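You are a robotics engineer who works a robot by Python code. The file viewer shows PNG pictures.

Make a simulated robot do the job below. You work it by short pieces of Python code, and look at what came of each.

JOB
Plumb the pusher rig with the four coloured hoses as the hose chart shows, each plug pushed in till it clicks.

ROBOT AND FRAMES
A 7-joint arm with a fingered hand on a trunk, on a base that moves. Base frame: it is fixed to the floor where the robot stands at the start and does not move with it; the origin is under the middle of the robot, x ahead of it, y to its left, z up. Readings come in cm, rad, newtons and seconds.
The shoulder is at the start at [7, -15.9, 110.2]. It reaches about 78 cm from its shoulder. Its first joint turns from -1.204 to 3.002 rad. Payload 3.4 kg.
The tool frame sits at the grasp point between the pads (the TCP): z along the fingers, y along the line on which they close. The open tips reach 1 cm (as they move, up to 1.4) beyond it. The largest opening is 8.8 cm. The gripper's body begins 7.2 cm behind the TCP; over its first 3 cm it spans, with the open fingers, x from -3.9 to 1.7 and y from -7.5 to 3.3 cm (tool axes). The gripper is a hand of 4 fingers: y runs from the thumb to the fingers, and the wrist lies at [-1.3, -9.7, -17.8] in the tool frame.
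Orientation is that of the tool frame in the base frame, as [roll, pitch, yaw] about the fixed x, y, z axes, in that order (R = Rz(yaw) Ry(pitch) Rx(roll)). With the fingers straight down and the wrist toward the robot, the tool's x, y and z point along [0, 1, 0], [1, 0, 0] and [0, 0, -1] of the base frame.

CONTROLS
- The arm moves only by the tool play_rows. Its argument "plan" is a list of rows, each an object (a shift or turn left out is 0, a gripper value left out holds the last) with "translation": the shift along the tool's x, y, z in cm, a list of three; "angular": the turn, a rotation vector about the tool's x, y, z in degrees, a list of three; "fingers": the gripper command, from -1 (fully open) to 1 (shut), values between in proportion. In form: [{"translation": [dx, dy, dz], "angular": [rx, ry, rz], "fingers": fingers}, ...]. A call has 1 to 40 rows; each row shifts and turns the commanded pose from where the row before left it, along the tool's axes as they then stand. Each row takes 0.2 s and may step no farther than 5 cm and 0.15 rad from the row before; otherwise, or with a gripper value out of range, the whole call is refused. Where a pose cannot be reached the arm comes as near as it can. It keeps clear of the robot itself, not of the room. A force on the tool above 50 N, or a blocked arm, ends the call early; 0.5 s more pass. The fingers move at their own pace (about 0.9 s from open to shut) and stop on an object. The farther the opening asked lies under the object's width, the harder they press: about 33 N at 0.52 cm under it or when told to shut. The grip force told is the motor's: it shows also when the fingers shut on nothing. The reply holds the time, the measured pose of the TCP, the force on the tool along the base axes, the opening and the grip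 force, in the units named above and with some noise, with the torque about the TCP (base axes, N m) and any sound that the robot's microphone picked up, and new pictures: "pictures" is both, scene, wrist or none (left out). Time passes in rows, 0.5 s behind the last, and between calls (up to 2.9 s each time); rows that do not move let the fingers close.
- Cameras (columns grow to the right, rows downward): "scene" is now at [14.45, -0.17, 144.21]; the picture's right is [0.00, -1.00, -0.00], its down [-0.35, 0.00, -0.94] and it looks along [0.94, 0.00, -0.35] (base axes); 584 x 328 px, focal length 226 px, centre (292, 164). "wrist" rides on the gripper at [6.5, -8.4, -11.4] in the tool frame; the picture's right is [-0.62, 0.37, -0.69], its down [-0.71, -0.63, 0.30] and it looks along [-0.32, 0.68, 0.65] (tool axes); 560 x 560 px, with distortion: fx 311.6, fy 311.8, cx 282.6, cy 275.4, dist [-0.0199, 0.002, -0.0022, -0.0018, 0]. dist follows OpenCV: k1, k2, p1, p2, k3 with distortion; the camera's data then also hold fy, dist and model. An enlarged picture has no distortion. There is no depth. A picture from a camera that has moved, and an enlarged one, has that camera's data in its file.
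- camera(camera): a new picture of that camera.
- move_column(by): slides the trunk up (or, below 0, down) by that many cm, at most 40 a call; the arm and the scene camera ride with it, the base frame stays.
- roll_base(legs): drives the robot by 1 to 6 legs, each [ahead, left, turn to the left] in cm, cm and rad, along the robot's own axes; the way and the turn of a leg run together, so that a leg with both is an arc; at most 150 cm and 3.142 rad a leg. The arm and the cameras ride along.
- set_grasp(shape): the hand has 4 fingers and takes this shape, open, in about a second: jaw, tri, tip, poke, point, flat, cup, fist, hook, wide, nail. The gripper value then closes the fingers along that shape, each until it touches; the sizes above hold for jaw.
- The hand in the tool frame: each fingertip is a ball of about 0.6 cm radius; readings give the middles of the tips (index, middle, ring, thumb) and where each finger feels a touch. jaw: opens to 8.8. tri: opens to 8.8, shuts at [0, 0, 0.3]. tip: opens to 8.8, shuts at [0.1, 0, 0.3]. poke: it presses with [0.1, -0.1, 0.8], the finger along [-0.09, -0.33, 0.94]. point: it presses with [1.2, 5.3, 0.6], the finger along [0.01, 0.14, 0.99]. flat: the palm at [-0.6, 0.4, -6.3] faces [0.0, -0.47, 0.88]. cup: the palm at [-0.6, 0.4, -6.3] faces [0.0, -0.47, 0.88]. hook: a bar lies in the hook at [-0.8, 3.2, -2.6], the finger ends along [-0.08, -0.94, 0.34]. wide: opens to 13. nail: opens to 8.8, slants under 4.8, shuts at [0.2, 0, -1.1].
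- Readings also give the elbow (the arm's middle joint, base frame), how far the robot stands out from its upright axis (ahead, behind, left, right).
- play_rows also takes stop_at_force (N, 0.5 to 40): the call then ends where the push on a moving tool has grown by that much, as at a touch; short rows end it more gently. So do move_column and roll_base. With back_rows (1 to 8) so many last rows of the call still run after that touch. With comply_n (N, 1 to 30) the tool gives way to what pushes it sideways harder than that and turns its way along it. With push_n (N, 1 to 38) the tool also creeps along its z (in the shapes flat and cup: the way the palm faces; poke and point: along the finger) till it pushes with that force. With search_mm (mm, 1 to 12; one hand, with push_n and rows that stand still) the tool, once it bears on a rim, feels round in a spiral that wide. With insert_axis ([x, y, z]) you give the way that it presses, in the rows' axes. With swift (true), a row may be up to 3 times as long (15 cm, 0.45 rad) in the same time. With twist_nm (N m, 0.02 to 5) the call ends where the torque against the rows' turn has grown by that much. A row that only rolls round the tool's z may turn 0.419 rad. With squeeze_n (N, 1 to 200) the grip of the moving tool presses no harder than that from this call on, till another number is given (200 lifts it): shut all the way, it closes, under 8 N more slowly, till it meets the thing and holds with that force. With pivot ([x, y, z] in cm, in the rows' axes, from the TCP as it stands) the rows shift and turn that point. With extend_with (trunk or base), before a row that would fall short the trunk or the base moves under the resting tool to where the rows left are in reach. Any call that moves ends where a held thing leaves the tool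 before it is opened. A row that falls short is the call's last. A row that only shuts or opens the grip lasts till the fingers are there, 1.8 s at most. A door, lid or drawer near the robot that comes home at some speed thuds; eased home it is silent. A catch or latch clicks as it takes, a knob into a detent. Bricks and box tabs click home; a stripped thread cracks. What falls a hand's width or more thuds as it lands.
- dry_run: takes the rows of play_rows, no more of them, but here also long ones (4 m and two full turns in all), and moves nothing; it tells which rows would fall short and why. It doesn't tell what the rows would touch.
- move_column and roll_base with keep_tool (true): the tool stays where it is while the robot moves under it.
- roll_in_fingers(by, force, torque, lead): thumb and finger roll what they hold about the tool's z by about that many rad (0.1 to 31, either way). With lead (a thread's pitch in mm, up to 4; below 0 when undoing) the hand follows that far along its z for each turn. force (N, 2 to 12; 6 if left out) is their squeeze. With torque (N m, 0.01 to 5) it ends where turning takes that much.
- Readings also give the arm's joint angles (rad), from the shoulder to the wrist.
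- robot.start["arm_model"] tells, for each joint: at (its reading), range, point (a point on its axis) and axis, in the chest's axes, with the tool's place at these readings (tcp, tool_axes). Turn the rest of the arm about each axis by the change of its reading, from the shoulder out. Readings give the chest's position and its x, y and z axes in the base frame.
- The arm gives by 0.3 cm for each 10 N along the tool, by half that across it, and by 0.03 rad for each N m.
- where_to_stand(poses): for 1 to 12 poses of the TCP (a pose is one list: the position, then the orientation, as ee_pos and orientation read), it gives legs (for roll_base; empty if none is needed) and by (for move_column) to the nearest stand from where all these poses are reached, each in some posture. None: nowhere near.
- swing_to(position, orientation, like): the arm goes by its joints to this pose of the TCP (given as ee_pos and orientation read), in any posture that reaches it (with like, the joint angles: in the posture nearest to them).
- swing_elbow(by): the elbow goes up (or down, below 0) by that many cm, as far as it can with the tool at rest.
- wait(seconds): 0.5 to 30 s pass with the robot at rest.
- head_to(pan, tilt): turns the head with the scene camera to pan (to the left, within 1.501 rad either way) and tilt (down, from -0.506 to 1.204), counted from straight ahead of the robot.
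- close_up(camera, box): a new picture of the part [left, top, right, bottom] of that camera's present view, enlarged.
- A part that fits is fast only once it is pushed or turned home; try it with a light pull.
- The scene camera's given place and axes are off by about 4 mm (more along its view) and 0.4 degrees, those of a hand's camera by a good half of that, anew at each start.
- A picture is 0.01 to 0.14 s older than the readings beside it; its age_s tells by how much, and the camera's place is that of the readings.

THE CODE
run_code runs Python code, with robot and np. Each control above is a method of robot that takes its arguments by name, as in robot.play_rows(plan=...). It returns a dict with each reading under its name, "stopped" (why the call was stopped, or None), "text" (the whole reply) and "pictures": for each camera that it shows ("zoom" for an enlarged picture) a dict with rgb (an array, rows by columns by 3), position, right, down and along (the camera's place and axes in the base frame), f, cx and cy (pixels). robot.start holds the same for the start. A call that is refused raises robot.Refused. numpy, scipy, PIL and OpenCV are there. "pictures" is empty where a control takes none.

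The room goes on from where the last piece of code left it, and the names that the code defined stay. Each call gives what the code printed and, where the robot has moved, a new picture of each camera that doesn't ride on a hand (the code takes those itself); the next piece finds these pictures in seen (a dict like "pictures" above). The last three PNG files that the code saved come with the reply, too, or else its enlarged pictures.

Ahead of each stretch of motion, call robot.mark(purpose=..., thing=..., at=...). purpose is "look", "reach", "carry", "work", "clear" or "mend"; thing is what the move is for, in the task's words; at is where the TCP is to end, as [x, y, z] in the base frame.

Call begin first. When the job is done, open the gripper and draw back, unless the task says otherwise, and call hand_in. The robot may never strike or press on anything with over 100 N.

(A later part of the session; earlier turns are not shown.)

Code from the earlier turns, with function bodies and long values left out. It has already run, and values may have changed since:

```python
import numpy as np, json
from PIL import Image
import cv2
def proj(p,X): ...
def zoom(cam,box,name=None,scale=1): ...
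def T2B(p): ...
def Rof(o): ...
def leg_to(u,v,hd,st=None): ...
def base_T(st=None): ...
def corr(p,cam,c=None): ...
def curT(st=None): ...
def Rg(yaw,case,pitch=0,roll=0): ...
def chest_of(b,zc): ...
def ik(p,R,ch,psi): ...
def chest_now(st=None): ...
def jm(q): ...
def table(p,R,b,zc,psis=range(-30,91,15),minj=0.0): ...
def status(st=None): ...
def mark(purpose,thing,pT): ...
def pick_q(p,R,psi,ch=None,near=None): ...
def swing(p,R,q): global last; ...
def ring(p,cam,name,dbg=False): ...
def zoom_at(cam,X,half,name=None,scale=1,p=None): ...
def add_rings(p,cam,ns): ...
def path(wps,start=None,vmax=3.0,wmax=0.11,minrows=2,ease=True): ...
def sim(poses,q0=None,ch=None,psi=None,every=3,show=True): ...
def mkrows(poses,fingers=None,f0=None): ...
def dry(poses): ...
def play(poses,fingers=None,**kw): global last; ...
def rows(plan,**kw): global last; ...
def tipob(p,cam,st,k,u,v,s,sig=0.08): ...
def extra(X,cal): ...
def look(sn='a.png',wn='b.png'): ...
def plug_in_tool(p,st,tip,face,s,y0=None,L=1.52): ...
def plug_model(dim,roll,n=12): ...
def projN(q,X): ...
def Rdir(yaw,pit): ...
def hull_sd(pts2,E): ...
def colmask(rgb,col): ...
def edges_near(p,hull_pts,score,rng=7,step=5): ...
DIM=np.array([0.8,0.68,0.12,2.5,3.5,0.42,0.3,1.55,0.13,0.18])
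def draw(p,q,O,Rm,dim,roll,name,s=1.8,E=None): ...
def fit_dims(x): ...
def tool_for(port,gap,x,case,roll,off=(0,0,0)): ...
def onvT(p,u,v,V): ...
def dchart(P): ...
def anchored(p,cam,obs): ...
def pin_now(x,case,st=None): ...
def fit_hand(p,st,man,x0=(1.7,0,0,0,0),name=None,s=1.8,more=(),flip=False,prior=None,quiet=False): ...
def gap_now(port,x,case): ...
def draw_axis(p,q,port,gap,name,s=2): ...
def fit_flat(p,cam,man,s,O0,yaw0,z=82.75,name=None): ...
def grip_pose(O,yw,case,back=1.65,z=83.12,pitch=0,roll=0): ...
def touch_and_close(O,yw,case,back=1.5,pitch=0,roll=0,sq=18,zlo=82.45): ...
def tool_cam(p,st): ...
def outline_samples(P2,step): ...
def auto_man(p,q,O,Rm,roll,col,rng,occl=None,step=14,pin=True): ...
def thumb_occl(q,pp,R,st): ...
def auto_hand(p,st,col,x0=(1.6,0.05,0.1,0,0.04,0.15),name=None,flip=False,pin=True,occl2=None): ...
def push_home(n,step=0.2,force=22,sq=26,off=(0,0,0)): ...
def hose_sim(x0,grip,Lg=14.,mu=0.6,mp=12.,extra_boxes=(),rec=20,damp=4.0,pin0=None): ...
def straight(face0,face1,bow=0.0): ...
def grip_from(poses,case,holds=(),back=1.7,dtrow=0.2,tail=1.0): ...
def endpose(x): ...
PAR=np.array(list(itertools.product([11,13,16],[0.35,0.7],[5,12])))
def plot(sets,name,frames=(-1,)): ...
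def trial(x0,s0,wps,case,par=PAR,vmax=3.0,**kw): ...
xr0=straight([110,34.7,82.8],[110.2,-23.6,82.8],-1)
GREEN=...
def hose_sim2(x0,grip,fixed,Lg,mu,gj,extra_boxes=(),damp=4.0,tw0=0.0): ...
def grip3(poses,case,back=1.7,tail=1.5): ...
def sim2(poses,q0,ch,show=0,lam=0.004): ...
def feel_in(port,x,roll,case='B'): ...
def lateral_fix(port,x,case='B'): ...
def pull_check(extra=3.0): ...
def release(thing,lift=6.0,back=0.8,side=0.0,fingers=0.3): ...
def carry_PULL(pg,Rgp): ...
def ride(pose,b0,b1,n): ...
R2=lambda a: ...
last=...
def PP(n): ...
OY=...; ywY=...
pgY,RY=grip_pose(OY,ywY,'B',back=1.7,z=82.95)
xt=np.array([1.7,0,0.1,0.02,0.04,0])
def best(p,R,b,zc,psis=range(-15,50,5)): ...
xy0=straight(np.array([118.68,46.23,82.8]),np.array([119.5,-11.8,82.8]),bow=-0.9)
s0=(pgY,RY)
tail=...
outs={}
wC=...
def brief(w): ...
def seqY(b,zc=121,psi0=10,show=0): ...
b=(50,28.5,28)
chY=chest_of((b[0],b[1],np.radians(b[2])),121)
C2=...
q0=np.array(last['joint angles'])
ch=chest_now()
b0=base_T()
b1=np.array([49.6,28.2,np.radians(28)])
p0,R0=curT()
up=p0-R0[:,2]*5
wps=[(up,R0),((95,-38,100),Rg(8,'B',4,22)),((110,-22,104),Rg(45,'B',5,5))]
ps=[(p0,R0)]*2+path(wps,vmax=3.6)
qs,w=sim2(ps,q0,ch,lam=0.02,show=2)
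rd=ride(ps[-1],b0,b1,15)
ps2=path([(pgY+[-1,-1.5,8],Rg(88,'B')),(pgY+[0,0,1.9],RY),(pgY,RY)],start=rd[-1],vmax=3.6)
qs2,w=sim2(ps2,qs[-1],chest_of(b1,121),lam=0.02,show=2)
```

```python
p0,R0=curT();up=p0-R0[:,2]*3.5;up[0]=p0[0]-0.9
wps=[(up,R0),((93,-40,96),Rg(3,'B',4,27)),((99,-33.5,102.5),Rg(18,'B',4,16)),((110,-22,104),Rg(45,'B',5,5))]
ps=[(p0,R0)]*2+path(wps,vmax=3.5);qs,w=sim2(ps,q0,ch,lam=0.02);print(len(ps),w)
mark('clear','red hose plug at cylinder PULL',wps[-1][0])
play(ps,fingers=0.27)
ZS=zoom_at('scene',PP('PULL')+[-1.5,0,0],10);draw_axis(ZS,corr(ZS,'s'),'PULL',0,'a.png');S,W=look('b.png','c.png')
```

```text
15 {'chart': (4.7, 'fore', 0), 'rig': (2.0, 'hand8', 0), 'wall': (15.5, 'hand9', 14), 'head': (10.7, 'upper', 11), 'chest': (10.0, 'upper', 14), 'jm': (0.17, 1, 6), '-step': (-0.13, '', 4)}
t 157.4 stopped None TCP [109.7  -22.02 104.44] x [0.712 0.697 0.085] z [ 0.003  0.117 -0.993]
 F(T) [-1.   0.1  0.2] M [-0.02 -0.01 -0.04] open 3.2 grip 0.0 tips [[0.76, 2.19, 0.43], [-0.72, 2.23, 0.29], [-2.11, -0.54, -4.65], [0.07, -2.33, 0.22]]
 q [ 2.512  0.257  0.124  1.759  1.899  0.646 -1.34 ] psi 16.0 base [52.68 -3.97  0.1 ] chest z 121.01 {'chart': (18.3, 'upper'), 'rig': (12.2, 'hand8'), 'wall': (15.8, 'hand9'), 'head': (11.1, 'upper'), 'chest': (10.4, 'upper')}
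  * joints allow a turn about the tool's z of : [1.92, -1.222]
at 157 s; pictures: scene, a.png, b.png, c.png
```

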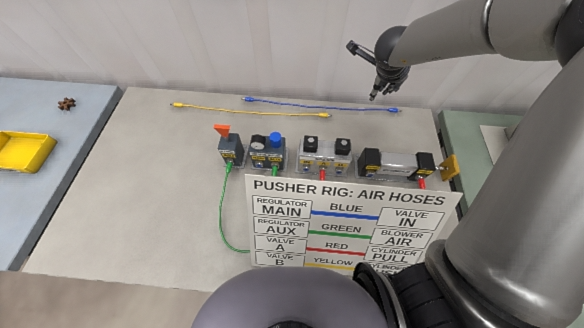

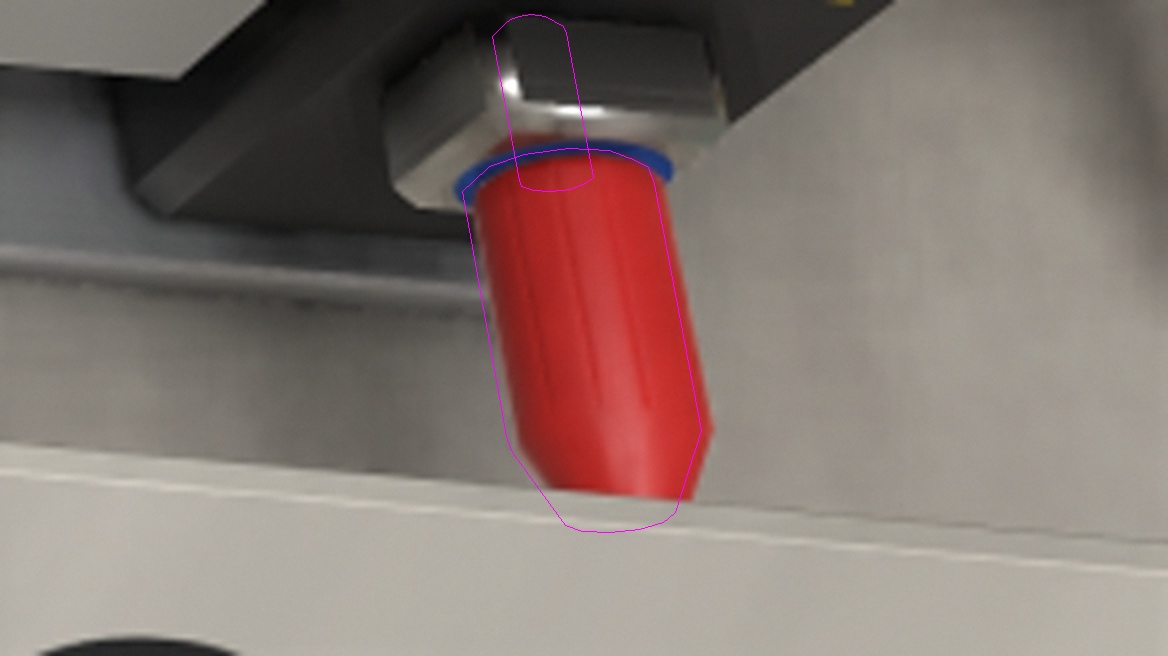

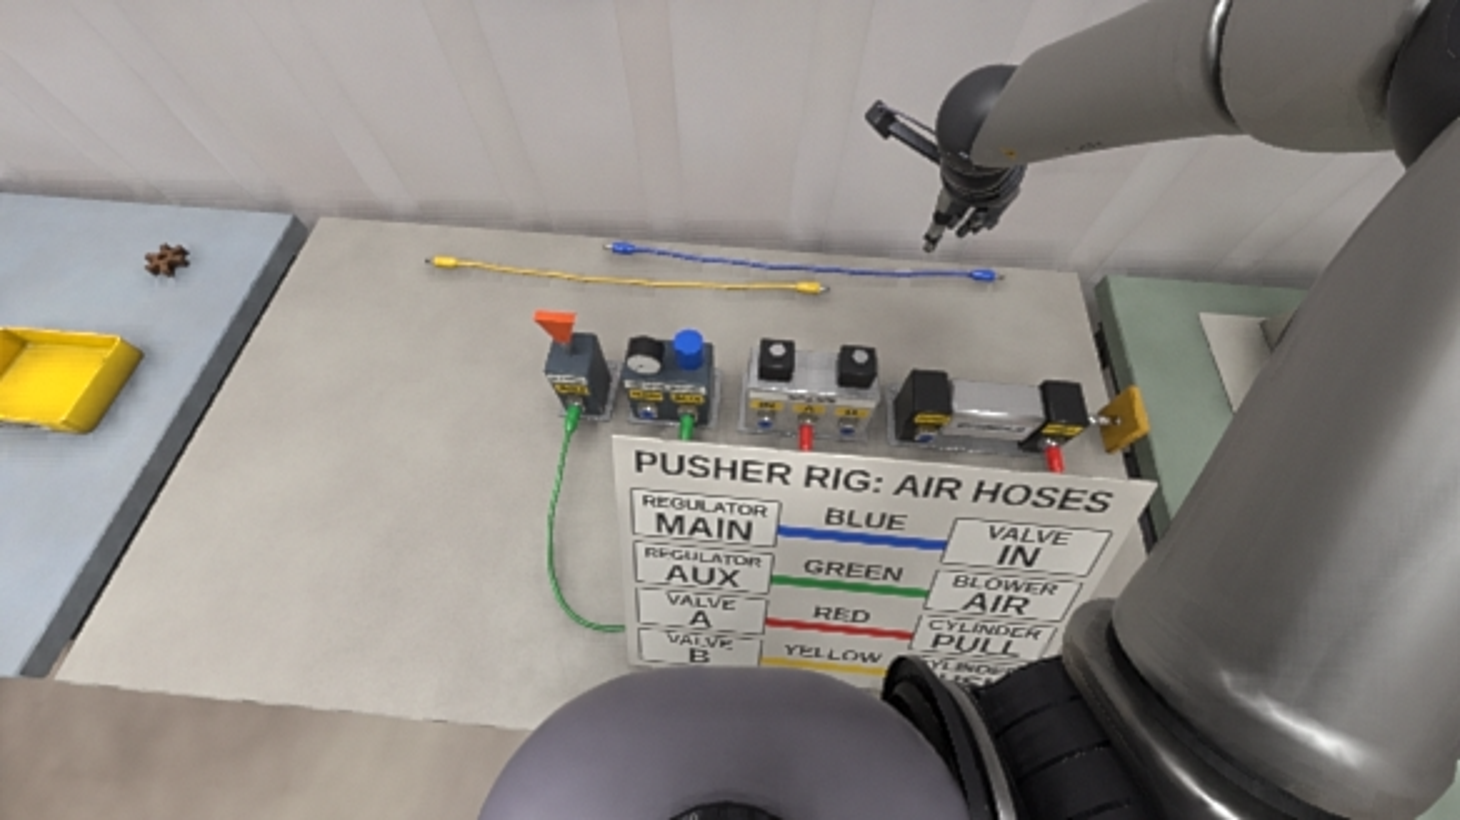

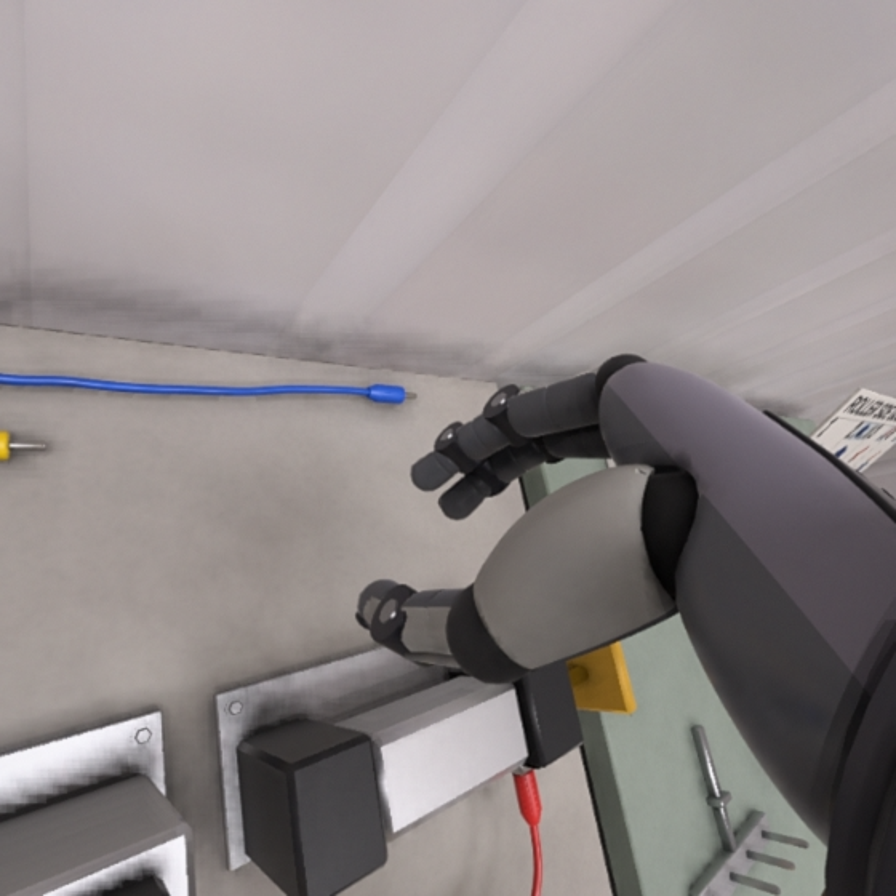

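```python
Ww,Sw=W,S
mark('reach','yellow hose, first plug',pgY)
last=robot.roll_base(legs=[leg_to(*b1)]);status()
S,W=look('a.png','b.png')
def wallprof(p,cam,U,vs,zs):
    q=corr(p,cam);g=p['rgb'].astype(np.float32).mean(-1);out=np.full((len(zs),len(vs)),np.nan)
    for i,z in enumerate(zs):
        uv=np.array([proj(q,T2B([U,v,z])) for v in vs]).astype(np.float32)-0.5
        ok=(uv[:,0]>1)&(uv[:,0]<g.shape[1]-2)&(uv[:,1]>1)&(uv[:,1]<g.shape[0]-2)
        val=cv2.remap(g,uv[None,:,0],uv[None,:,1],cv2.INTER_LINEAR)[0];val[~ok]=np.nan;val[val<120]=np.nan;out[i]=val
    return out
vs=np.arange(70,-60,-0.25);zs=np.arange(100,84,-0.5)
ims=[]
for U in (127,130,133,136):
    for p,c in ((Sw,'s'),(Ww,'w'),(S,'s'),(W,'w')):
        o=wallprof(p,c,U,vs,zs);o=o-cv2.GaussianBlur(np.nan_to_num(o,nan=np.nanmean(o)),(0,0),25);ims.append(np.nan_to_num(128+o*14,nan=0))
    ims.append(np.full((6,len(vs)),255))
Image.fromarray(np.clip(np.vstack(ims),0,255).astype(np.uint8)).resize((len(vs)*3,sum(len(i) for i in ims)*2)).save('c.png')
```

```text
t 159.9 stopped None TCP [109.    33.46 104.57] x [0.383 0.92  0.084] z [-0.041  0.108 -0.993]
 F(T) [0.  0.  0.3] M [-0.01 -0.04 -0.01] open 3.2 grip 0.0 tips [[0.76, 2.19, 0.43], [-0.72, 2.23, 0.29], [-2.11, -0.54, -4.65], [0.07, -2.33, 0.22]]
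 q [ 2.512  0.257  0.122  1.758  1.897  0.644 -1.339] psi 15.9 base [49.34 28.05  0.5 ] chest z 121.1 {'chart': (18.9, 'upper'), 'rig': (15.4, 'hand7'), 'wall': (15.5, 'hand9'), 'head': (11.1, 'upper'), 'chest': (10.4, 'upper')}
at 160 s; pictures: scene, a.png, b.png, c.png
```

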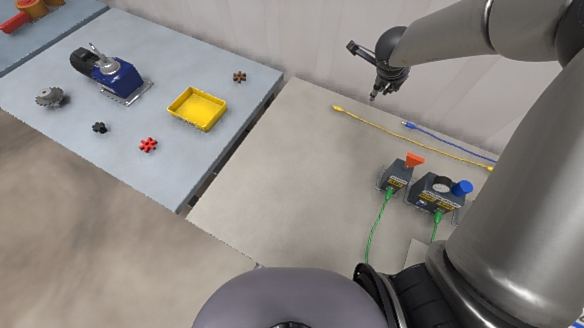

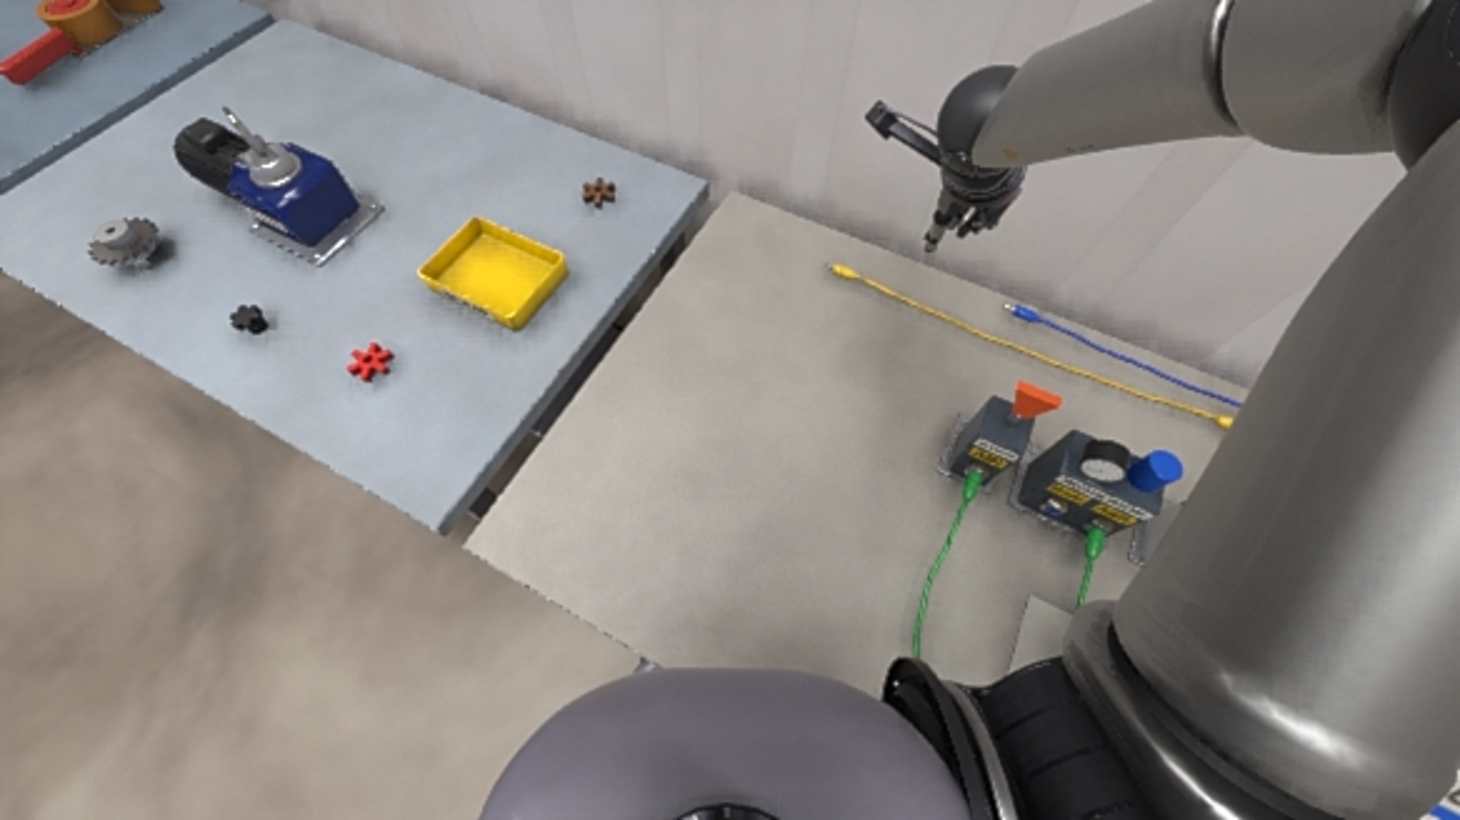

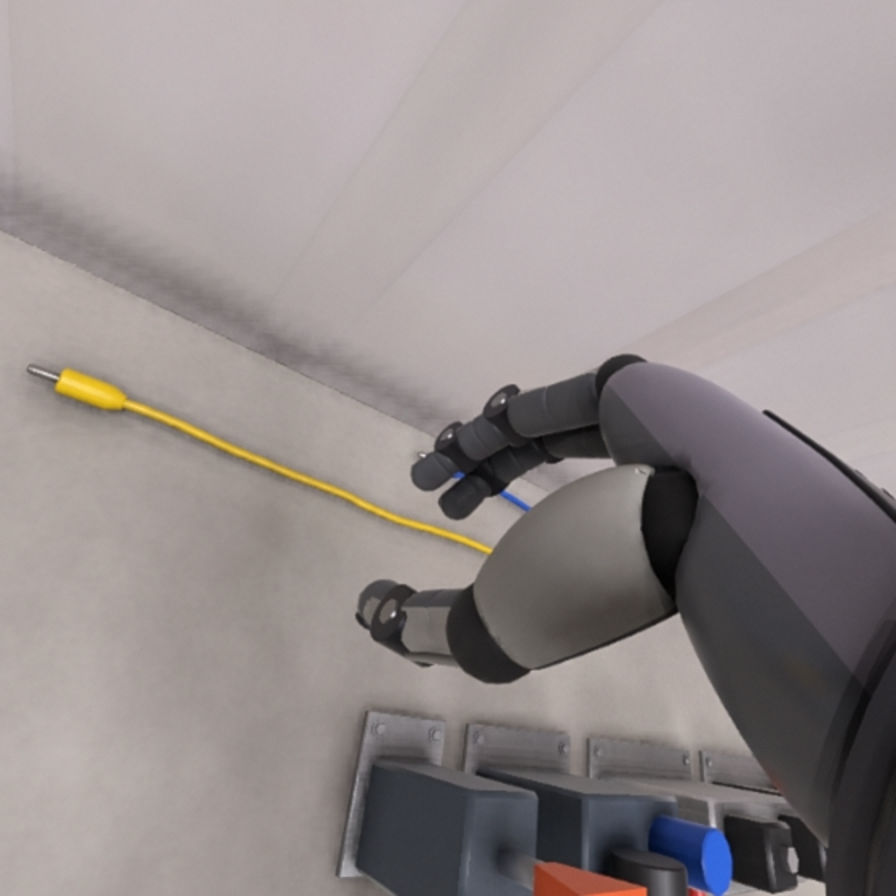

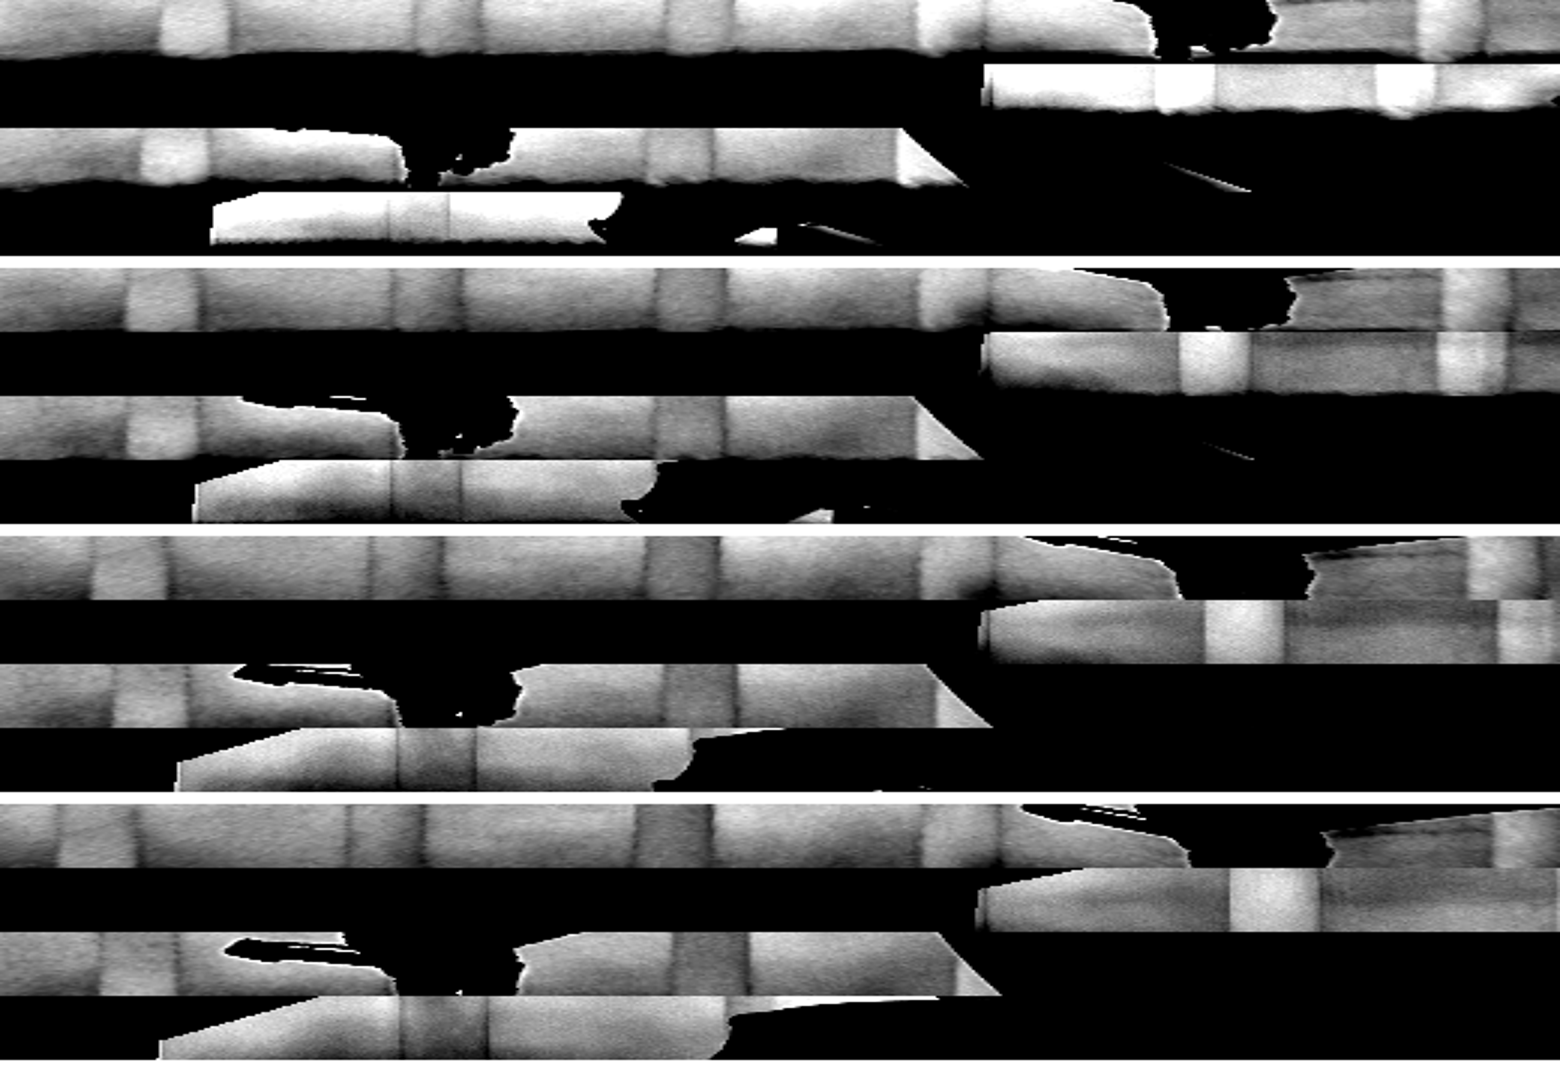

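```python
WALL=130.0
pgY,RY=grip_pose(OY,ywY,'B',back=1.62,z=82.95)
q0=np.array(last['joint angles']);ch=chest_now()
ps=path([(pgY+[-1.5,-2,8],Rg(87,'B')),(pgY+[0,0,1.9],RY)],vmax=3.5);qs,w=sim2(ps,q0,ch,lam=0.02);print(len(ps),w);dry(ps+[(pgY-[0,0,0.5],RY)])
play(ps,fingers=0.27,pictures='wrist')
Wp=last['pictures']['wrist'];Rb=Rof(last['orientation']);pb=np.array(last['ee_pos'])
CAMT=(Rb.T@(np.array(Wp['position'])-pb),Rb.T@np.column_stack([Wp['right'],Wp['down'],Wp['along']]));print(CAMT[0].round(3),CAMT[1].round(4))
Z=zoom('wrist',[150,240,350,440],'a.png',1.8)
print('zoom pose - reading pose',(np.array(Z['position'])-Wp['position']).round(3),np.array(Z['along']).round(4),np.array(Wp['along']).round(4),Z['cx'],Z['cy'],Z['f'])
draw(Z,corr(Z,'w'),OY,Rdir(np.radians(ywY),0),DIM,0.1,'b.png',1.8)
```

```text
9 {'chart': (14.7, 'upper', 8), 'rig': (13.8, 'fore', 8), 'wall': (6.8, 'hand9', 8), 'head': (11.5, 'upper', 0), 'chest': (8.5, 'upper', 8), 'jm': (0.49, 2, 8), '-step': (-0.16, '', 6)}
dry: every row is in reach
t 162.3 stopped None TCP [118.84  44.43  84.83] x [-0.012  1.     0.003] z [-0.005  0.003 -1.   ]
 F(T) [0.  1.3 0.6] M [-0.03  0.02  0.02] open 3.19 grip 0.1 tips [[0.76, 2.19, 0.43], [-0.72, 2.23, 0.29], [-2.11, -0.54, -4.65], [0.07, -2.33, 0.22]]
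 q [ 1.546  0.117  0.407  0.665  1.855  0.553 -1.876] psi 24.4 base [49.34 28.06  0.5 ] chest z 121.11 {'chart': (14.3, 'upper'), 'rig': (13.3, 'fore'), 'wall': (6.8, 'hand9'), 'head': (14.0, 'upper'), 'chest': (8.7, 'upper')}
  * joints allow a turn about the tool's z of : [0.175, -0.349]
[  6.323  -8.422 -11.393] [[-0.6193 -0.7148 -0.3249]
 [ 0.3686 -0.6301  0.6835]
 [-0.6933  0.3036  0.6537]]
zoom pose - reading pose [0. 0. 0.] [ 0.7119 -0.2461 -0.6578] [ 0.7119 -0.2461 -0.6578] 370.6 98.2 864.6
at 162 s; pictures: scene, a.png, b.png
```

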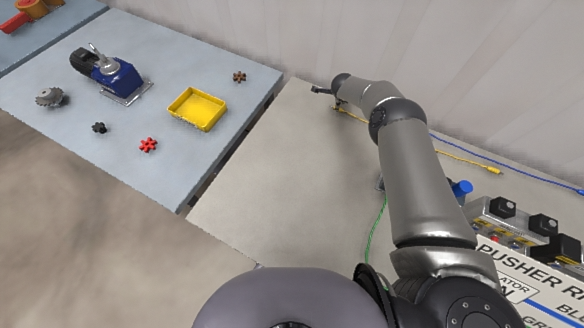

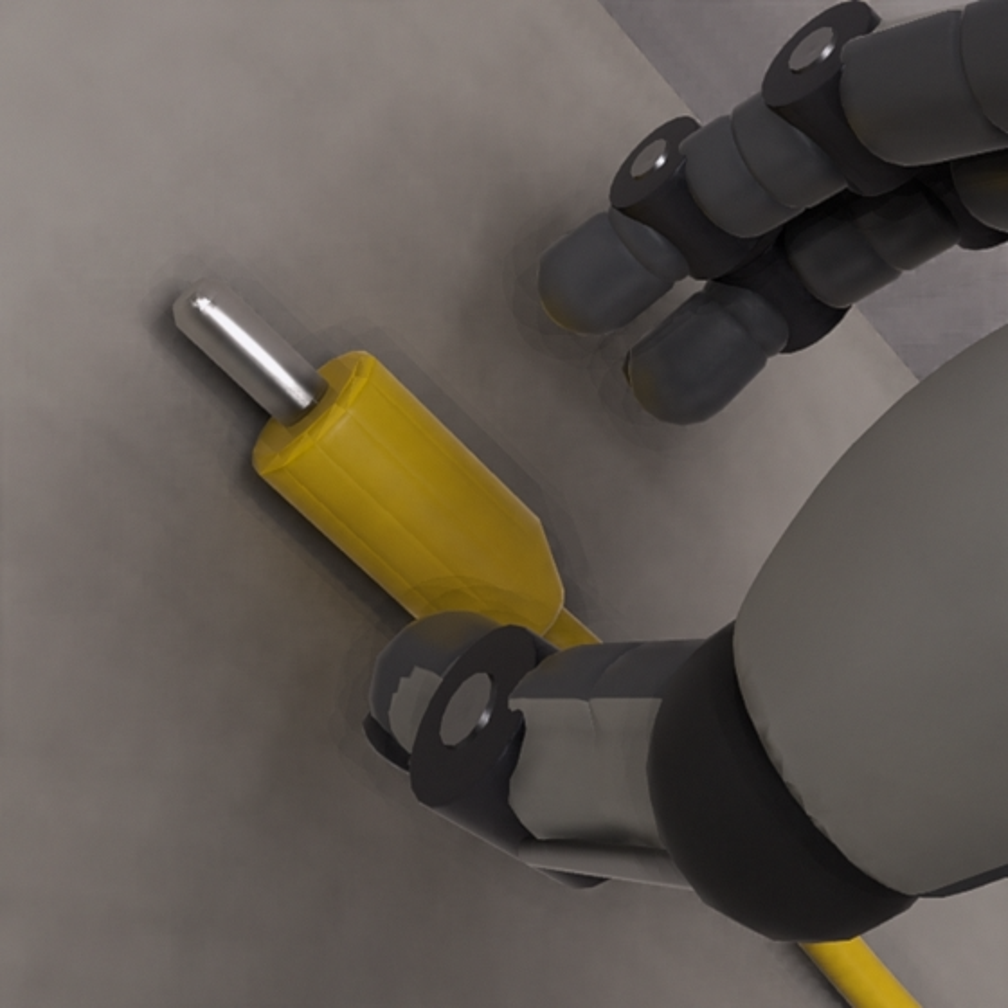

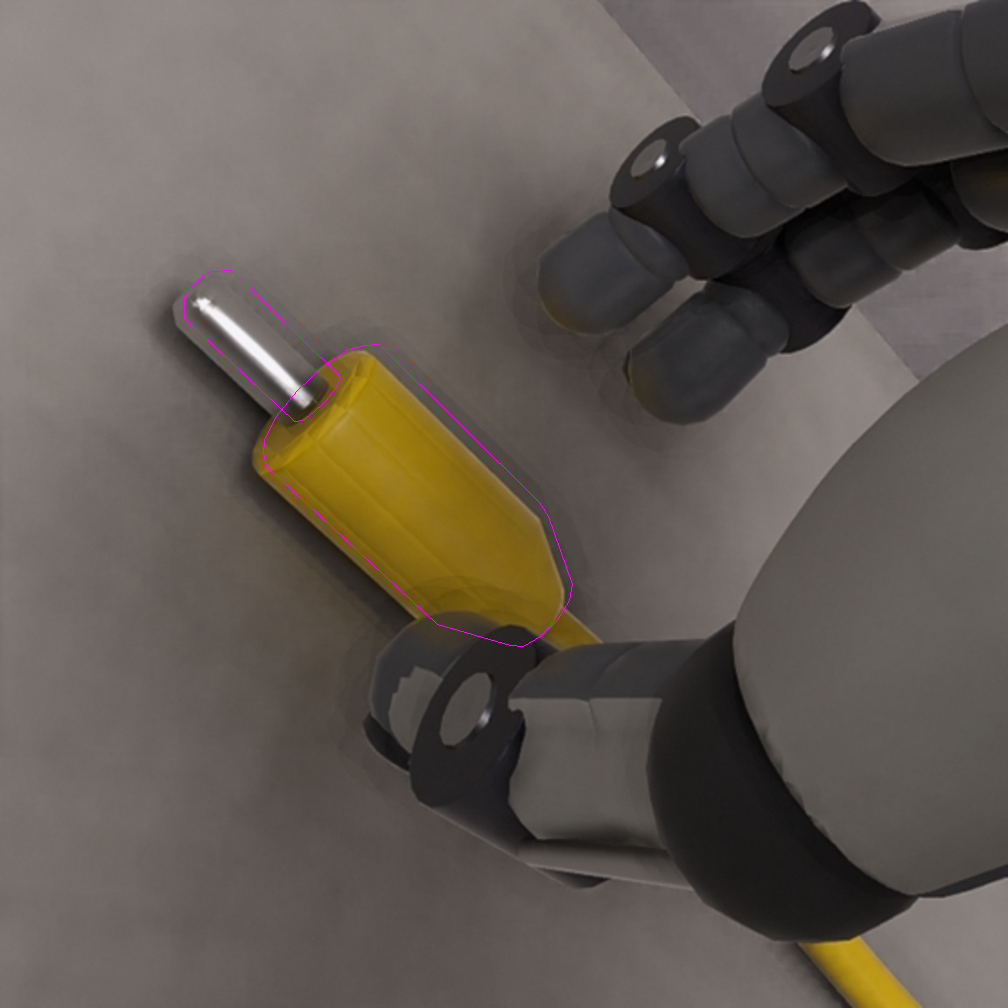

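```python
CS=[CAMT];Rn=np.array([[-0.62,0.37,-0.69],[-0.71,-0.63,0.30],[-0.32,0.68,0.65]]).T
def addcs(p,st=None):
    st=st or last;Rb=Rof(st['orientation']);pb=np.array(st['ee_pos']);CS.append((Rb.T@(np.array(p['position'])-pb),Rb.T@np.column_stack([p['right'],p['down'],p['along']])))
def fix(p,st=None):
    st=st or last;Rb=Rof(st['orientation']);pb=np.array(st['ee_pos'])
    t=np.clip((np.sum([c[0] for c in CS],0)+6*np.array([6.5,-8.4,-11.4]))/(len(CS)+6),np.array([6.5,-8.4,-11.4])-0.05,np.array([6.5,-8.4,-11.4])+0.05)
    U,_,Vt=np.linalg.svd(np.sum([c[1] for c in CS],0)+Rn*0.7);R=Rb@U@Vt
    q=dict(p);q['position']=pb+Rb@t;q['right'],q['down'],q['along']=R.T;return q
sl=[(253,455),(256,470),(300,513),(360,568),(412,616),(360,351),(374,355),(420,402),(480,460),(538,517),(552,555),(563,592),(260,432),(338,356)]
pn=[(173,310),(179,328),(220,367),(266,410),(203,281),(221,283),(260,321),(310,368),(184,294)]
Oa,ya=fit_flat(Z,'w',(sl,pn),1.8,OY,ywY);OY2,ywY2=fit_flat(fix(Z),'w',(sl,pn),1.8,OY,ywY)
pgY,RY=grip_pose(OY2,ywY2,'B',back=1.6,z=82.95)
q0=np.array(last['joint angles']);ch=chest_now()
tail=[((89.3,20,96),Rg(6,'B',-4,9)),((90.3,6,93),Rg(1,'B',-5,14)),((90.5,-8,91.8),Rg(0,'B',-5,18)),((90.3,-14.3,90.3),Rg(0,'B',-4,20)),tool_for('B',2.9,xt,'B',20,(0,0,0.3))]
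wY=[(pgY+[-0.5,0,5],RY),((112,53,102),Rg(86,'B',22,-3)),((101.5,60,116),Rg(80,'B',34,-10)),((88,56,122),Rg(63,'B',36,-8)),((86.5,40,108),Rg(32,'B',14,0))]+tail
ps=path(wY,start=(pgY,RY));qs,w=sim2(ps,q0,ch,lam=0.02,show=3);print(len(ps),w)
o,_=trial(xy0,(pgY,RY),wY,'B',par=PAR[[0,1,2,3,5,7]],extra_boxes=GREEN);plot([o[-1],o[28]],'a.png')
```

```text
cost 7.0 face [118.54  46.27] yaw 91.2
cost 7.2 face [118.54  46.43] yaw 91.1
   2 [117.6  45.1  90. ] [ 1.79  0.13  0.31  0.98  1.8   0.49 -1.67] psi 19 jm (0.53, 2) chart (15.9, 'upper') rig (17.1, 'fore')
   5 [114.6  49.6  97.3] [ 2.05  0.07  0.25  1.26  1.71  0.38 -1.29] psi 15 jm (0.47, 2) chart (17.9, 'upper') rig (22.5, 'fore')
   8 [110.7  54.3 104.3] [ 2.25 -0.02  0.27  1.44  1.55  0.36 -0.9 ] psi 11 jm (0.38, 2) chart (18.9, 'upper') rig (27.9, 'fore')
   11 [106.   58.5 111.5] [ 2.44 -0.09  0.4   1.55  1.52  0.49 -0.72] psi 11 jm (0.32, 2) chart (18.9, 'upper') rig (34.3, 'fore')
   14 [ 99.9  59.9 117. ] [ 2.61 -0.09  0.57  1.7   1.51  0.68 -0.55] psi 12 jm (0.31, 2) chart (18.9, 'upper') rig (34.8, 'upper')
   17 [ 90.3  57.6 121.3] [ 2.76 -0.03  0.87  1.87  1.67  1.07 -0.45] psi 16 jm (0.2, 1) chart (18.9, 'upper') rig (34.8, 'upper')
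   20 [ 87.4  53.6 120.8] [ 2.73  0.04  1.    1.92  1.79  1.34 -0.37] psi 22 jm (0.24, 1) chart (18.9, 'upper') rig (34.8, 'upper')
   23 [ 86.7  46.6 114. ] [ 2.63  0.12  0.97  2.06  1.89  1.44 -0.19] psi 28 jm (0.34, 1) chart (18.9, 'upper') rig (28.9, 'hand9')
   26 [ 86.5  39.  107.3] [ 2.54  0.21  0.83  2.21  1.95  1.41 -0.05] psi 33 jm (0.31, 4) chart (18.9, 'upper') rig (19.7, 'hand9')
   29 [ 87.4  31.6 102. ] [ 2.5   0.4   0.61  2.34  1.87  1.3  -0.01] psi 37 jm (0.18, 4) chart (18.6, 'upper') rig (11.7, 'hand9')
   32 [88.8 23.9 97.5] [ 2.5   0.64  0.33  2.36  1.75  1.23 -0.09] psi 41 jm (0.16, 4) chart (13.4, 'hand2') rig (6.7, 'hand9')
   35 [89.7 15.6 94.8] [ 2.67  0.84 -0.07  2.35  1.62  1.15 -0.26] psi 41 jm (0.16, 4) chart (8.4, 'hand2') rig (4.9, 'hand9')
   38 [90.3  6.7 93.1] [ 2.83  0.75 -0.54  2.29  1.61  0.82 -0.5 ] psi 25 jm (0.13, 1) chart (5.2, 'hand5') rig (4.5, 'hand9')
   41 [90.5 -2.2 92.3] [ 2.85  0.73 -0.86  2.14  1.73  0.54 -0.85] psi 12 jm (0.11, 1) chart (5.0, 'hand5') rig (4.0, 'hand9')
   44 [ 90.4 -11.5  91.3] [ 2.94  0.86 -1.12  1.88  2.01  0.45 -1.36] psi 9 jm (0.02, 1) chart (4.9, 'hand5') rig (3.7, 'hand9')
   47 [ 89.7 -15.3  87.4] [ 2.8   0.98 -1.16  1.74  2.26  0.27 -1.63] psi 0 jm (0.17, 1) chart (2.2, 'fore') rig (3.3, 'cam')
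48 {'chart': (2.2, 'fore', 47), 'rig': (3.3, 'cam', 47), 'wall': (7.1, 'hand9', 0), 'head': (2.7, 'upper', 17), 'chest': (7.1, 'upper', 13), 'jm': (0.02, 1, 44), '-step': (-0.18, '', 44)}
49 rows
[[62.0, 31.0, 83.0, 150.0, 4.0], [105.0, 35.0, 83.0, 47.0, 2.0], [108.0, 33.0, 83.0, -5.0, 3.0], [108.0, 31.0, 83.0, -9.0, 2.0], [104.0, 34.0, 83.0, 50.0, 3.0], [108.0, 29.0, 83.0, -2.0, 2.0]]
at 162 s; pictures: a.png
```

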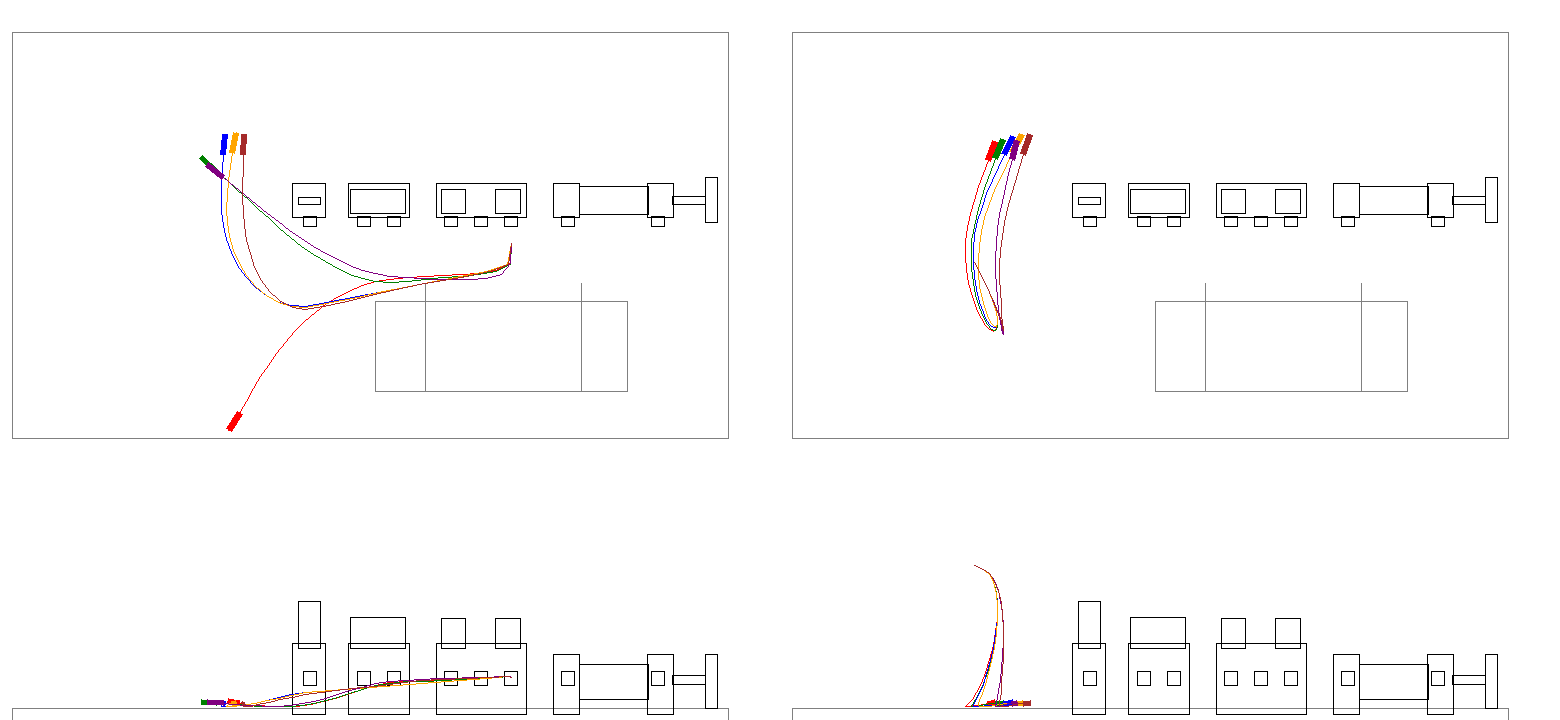

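```python
head=[(pgY+[-0.5,0,5],RY),((112,53,102),Rg(86,'B',22,-3)),((101.5,60,116),Rg(80,'B',34,-10))]
tl2=[((90.5,-8,92),Rg(0,'B',-5,18)),((90.3,-14.3,90.3),Rg(0,'B',-4,20)),tool_for('B',2.9,xt,'B',20,(0,0,0.3))]
V={'G':head+[((90,56,121),Rg(63,'B',36,-8)),((89.5,38,112),Rg(34,'B',16,0)),((91,20,101),Rg(12,'B',0,7)),((90.6,6,95.5),Rg(3,'B',-5,13))]+tl2,
'H':head+[((91,54,119),Rg(63,'B',34,-8)),((91,36,109),Rg(38,'B',16,0)),((91,20,99),Rg(18,'B',0,5)),((90.6,6,94),Rg(6,'B',-5,12))]+tl2,
'I':head+[((89,56,122),Rg(66,'B',36,-8)),((89,40,112),Rg(45,'B',18,0)),((90.5,22,100),Rg(24,'B',2,4)),((90.6,6,94),Rg(8,'B',-5,12))]+tl2}
oo={}
for k,wv in V.items():
    ps=path(wv,start=(pgY,RY));qs,w=sim2(ps,q0,ch,lam=0.02);print(k,brief(w))
    oo[k],_=trial(xy0,(pgY,RY),wv,'B',par=PAR[[0,1,2,3,4,5,6,7]],extra_boxes=GREEN)
plot([oo['G'][-1],oo['H'][-1]],'a.png');plot([oo['I'][-1],oo['H'][33]],'b.png')
```

```text
G {'fail': 35}
48 rows
[[66.0, 30.0, 83.0, 140.0, 4.0], [108.0, 33.0, 83.0, 13.0, 2.0], [109.0, 31.0, 83.0, 1.0, 3.0], [110.0, 30.0, 83.0, -3.0, 2.0], [99.0, 37.0, 83.0, 62.0, 4.0], [106.0, 32.0, 83.0, 41.0, 3.0], [109.0, 30.0, 83.0, 1.0, 4.0], [109.0, 28.0, 83.0, -4.0, 3.0]]
H {'chart': (2.2, 'fore', 45), 'rig': (3.3, 'cam', 45), 'head': (3.3, 'upper', 17), 'jm': (0.01, 1, 43), '-step': (-0.18, '', 33)}
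47 rows
[[110.0, 36.0, 83.0, 18.0, 4.0], [72.0, 26.0, 83.0, 145.0, 2.0], [112.0, 28.0, 83.0, -11.0, 3.0], [112.0, 27.0, 83.0, -15.0, 2.0], [101.0, 36.0, 83.0, 58.0, 4.0], [101.0, 31.0, 83.0, 59.0, 2.0], [110.0, 27.0, 83.0, -4.0, 3.0], [111.0, 25.0, 83.0, -8.0, 2.0]]
I {'chart': (2.1, 'fore', 47), 'rig': (3.3, 'cam', 47), 'head': (3.0, 'upper', 17), 'jm': (0.01, 1, 38), '-step': (-0.19, '', 35)}
49 rows
[[96.0, 33.0, 83.0, 73.0, 4.0], [106.0, 34.0, 83.0, 44.0, 2.0], [109.0, 32.0, 83.0, -6.0, 3.0], [109.0, 30.0, 83.0, -9.0, 2.0], [97.0, 37.0, 83.0, 65.0, 4.0], [106.0, 33.0, 83.0, 8.0, 3.0], [108.0, 31.0, 83.0, 4.0, 3.0], [109.0, 29.0, 83.0, -2.0, 2.0]]
at 162 s; pictures: a.png, b.png
```

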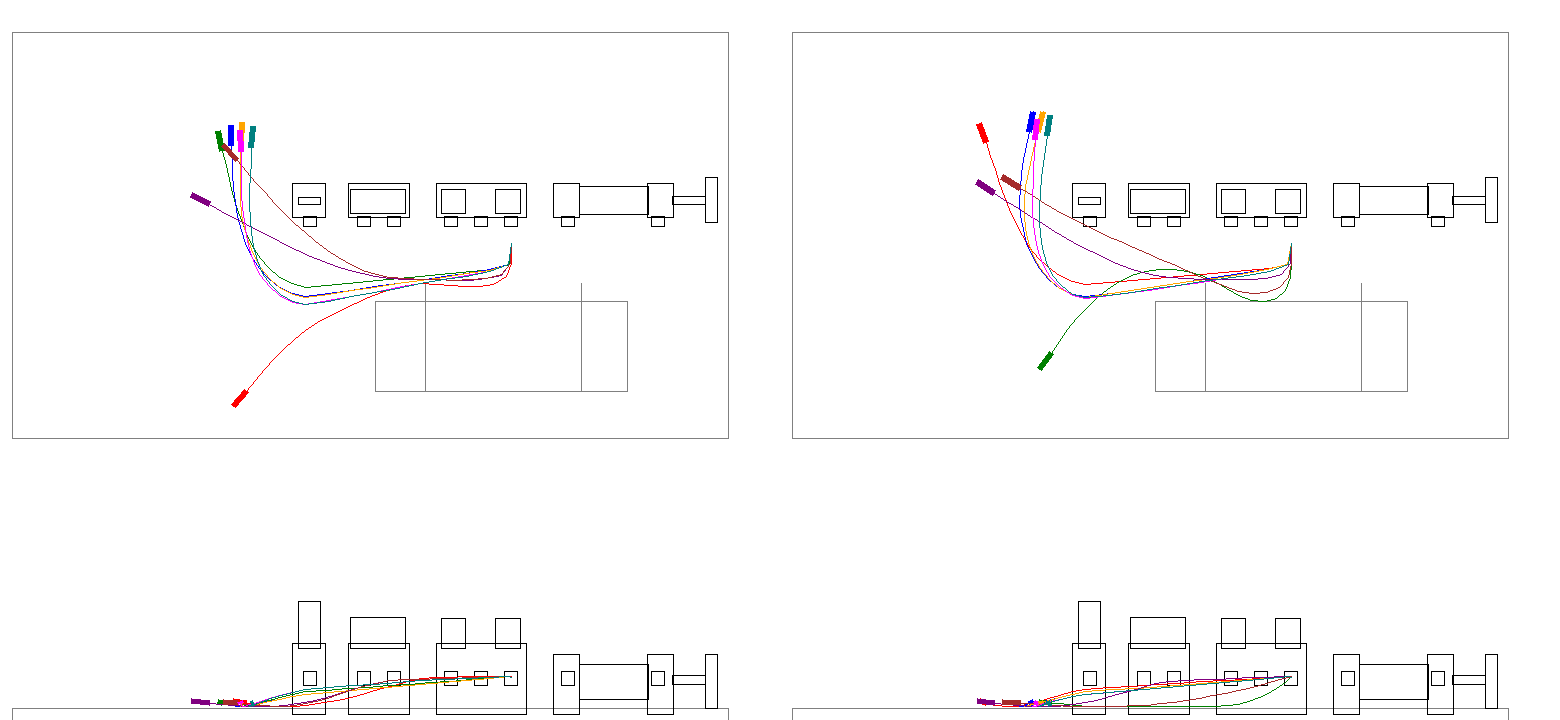

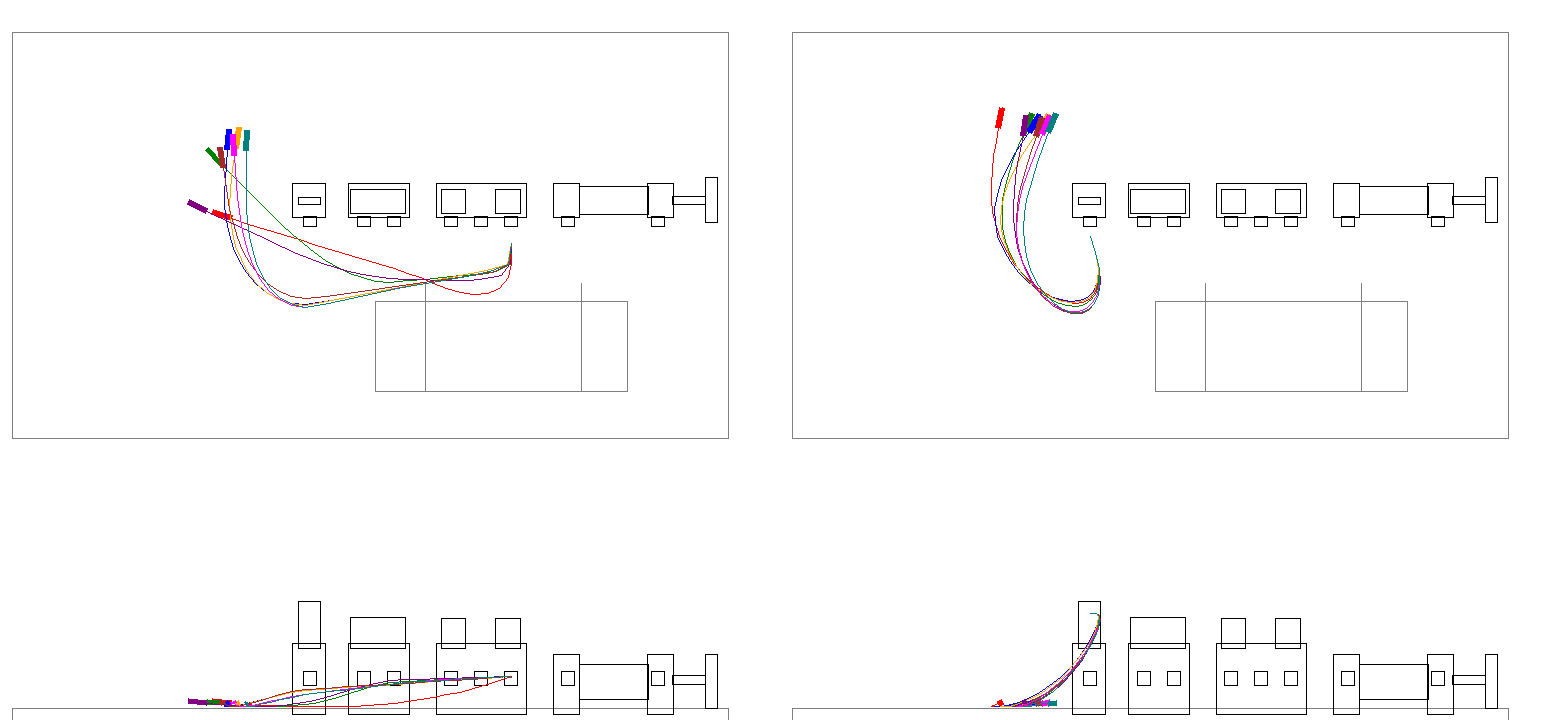

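```python
def touch_and_close(O,yw,case,back=1.6,pitch=0,roll=0,sq=14,zlo=82.4,F=3.3):
    pg,Rgp=grip_pose(O,yw,case,back=back,z=83.3,pitch=pitch,roll=roll)
    ps=path([(pg+[0,0,0.7],Rgp),(pg,Rgp)],vmax=0.8,ease=False)
    ps+=[(pg-[0,0,dz],Rgp) for dz in np.arange(0.15,83.3-zlo,0.15)]
    play(ps,stop_at_force=F)
    z=curT()[0][2]
    if not 82.6<z<83.25: print('unexpected height, not closing');return False
    rows([{'fingers':1.0}],squeeze_n=sq);return True
ok=touch_and_close(OY2,ywY2,'B',back=1.6,sq=14)
Z=zoom('wrist',[150,220,310,380],'a.png',1.8);addcs(Z);xg=auto_hand(fix(Z),last,'yellow',name='a.png')
```

```text
t 164.5 stopped stopped in row 8: the force on the tool changed by as much as was asked; the commanded pose now lies on the row's line, as far along as the tool got TCP [118.53  44.91  83.03] x [-0.02   1.    -0.001] z [ 0.006 -0.001 -1.   ]
 F(T) [-0.4 -0.6  0.3] M [0.03 0.02 0.06] open 3.3 grip 0.0 tips [[0.67, 2.16, 0.32], [-0.72, 2.23, 0.29], [-2.11, -0.54, -4.65], [0.07, -2.33, 0.22]]
 q [ 1.471  0.087  0.415  0.574  1.848  0.55  -1.885] psi 24.7 base [49.34 28.06  0.5 ] chest z 121.1 {'chart': (14.1, 'upper'), 'rig': (12.6, 'fore'), 'wall': (7.0, 'hand9'), 'head': (14.0, 'upper'), 'chest': (8.2, 'upper')}
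  * touch : [None, [-0.98, 2.09, 0.96], None, None]
  * joints allow a turn about the tool's z of : [0.175, -0.349]
  * stopped in row 8 : the force on the tool changed by as much as was asked; the commanded pose now lies on the row's line, as far along as the tool got
t 165.5 stopped None TCP [118.55  44.9   83.08] x [-0.02   1.     0.001] z [ 0.006  0.001 -1.   ]
 F(T) [ 0.2 -0.3  1.3] M [-0.02 -0.01  0.02] open 1.38 grip 0.2 tips [[0.65, 1.2, 0.25], [-0.76, 1.12, 0.42], [-2.11, -0.54, -4.65], [0.01, -1.53, 0.28]]
 q [ 1.471  0.087  0.415  0.574  1.85   0.55  -1.887] psi 24.7 base [49.34 28.06  0.5 ] chest z 121.11 {'chart': (14.1, 'upper'), 'rig': (12.6, 'fore'), 'wall': (7.0, 'hand9'), 'head': (14.0, 'upper'), 'chest': (8.2, 'upper')}
  * mean force : [0.1, -0.22, 0.71]
  * touch : [None, [-0.95, 0.79, 0.73], None, [-0.01, -0.87, 0.3]]
  * joints allow a turn about the tool's z of : [0.175, -0.349]
auto 21 30 cost 8.1 face [ 1.36 -0.13  0.4 ] yaw,pitch,roll [ 1.2 -0.2 18.4] tip [ 2.96 -0.1   0.4 ]
at 166 s; pictures: scene, a.png
```

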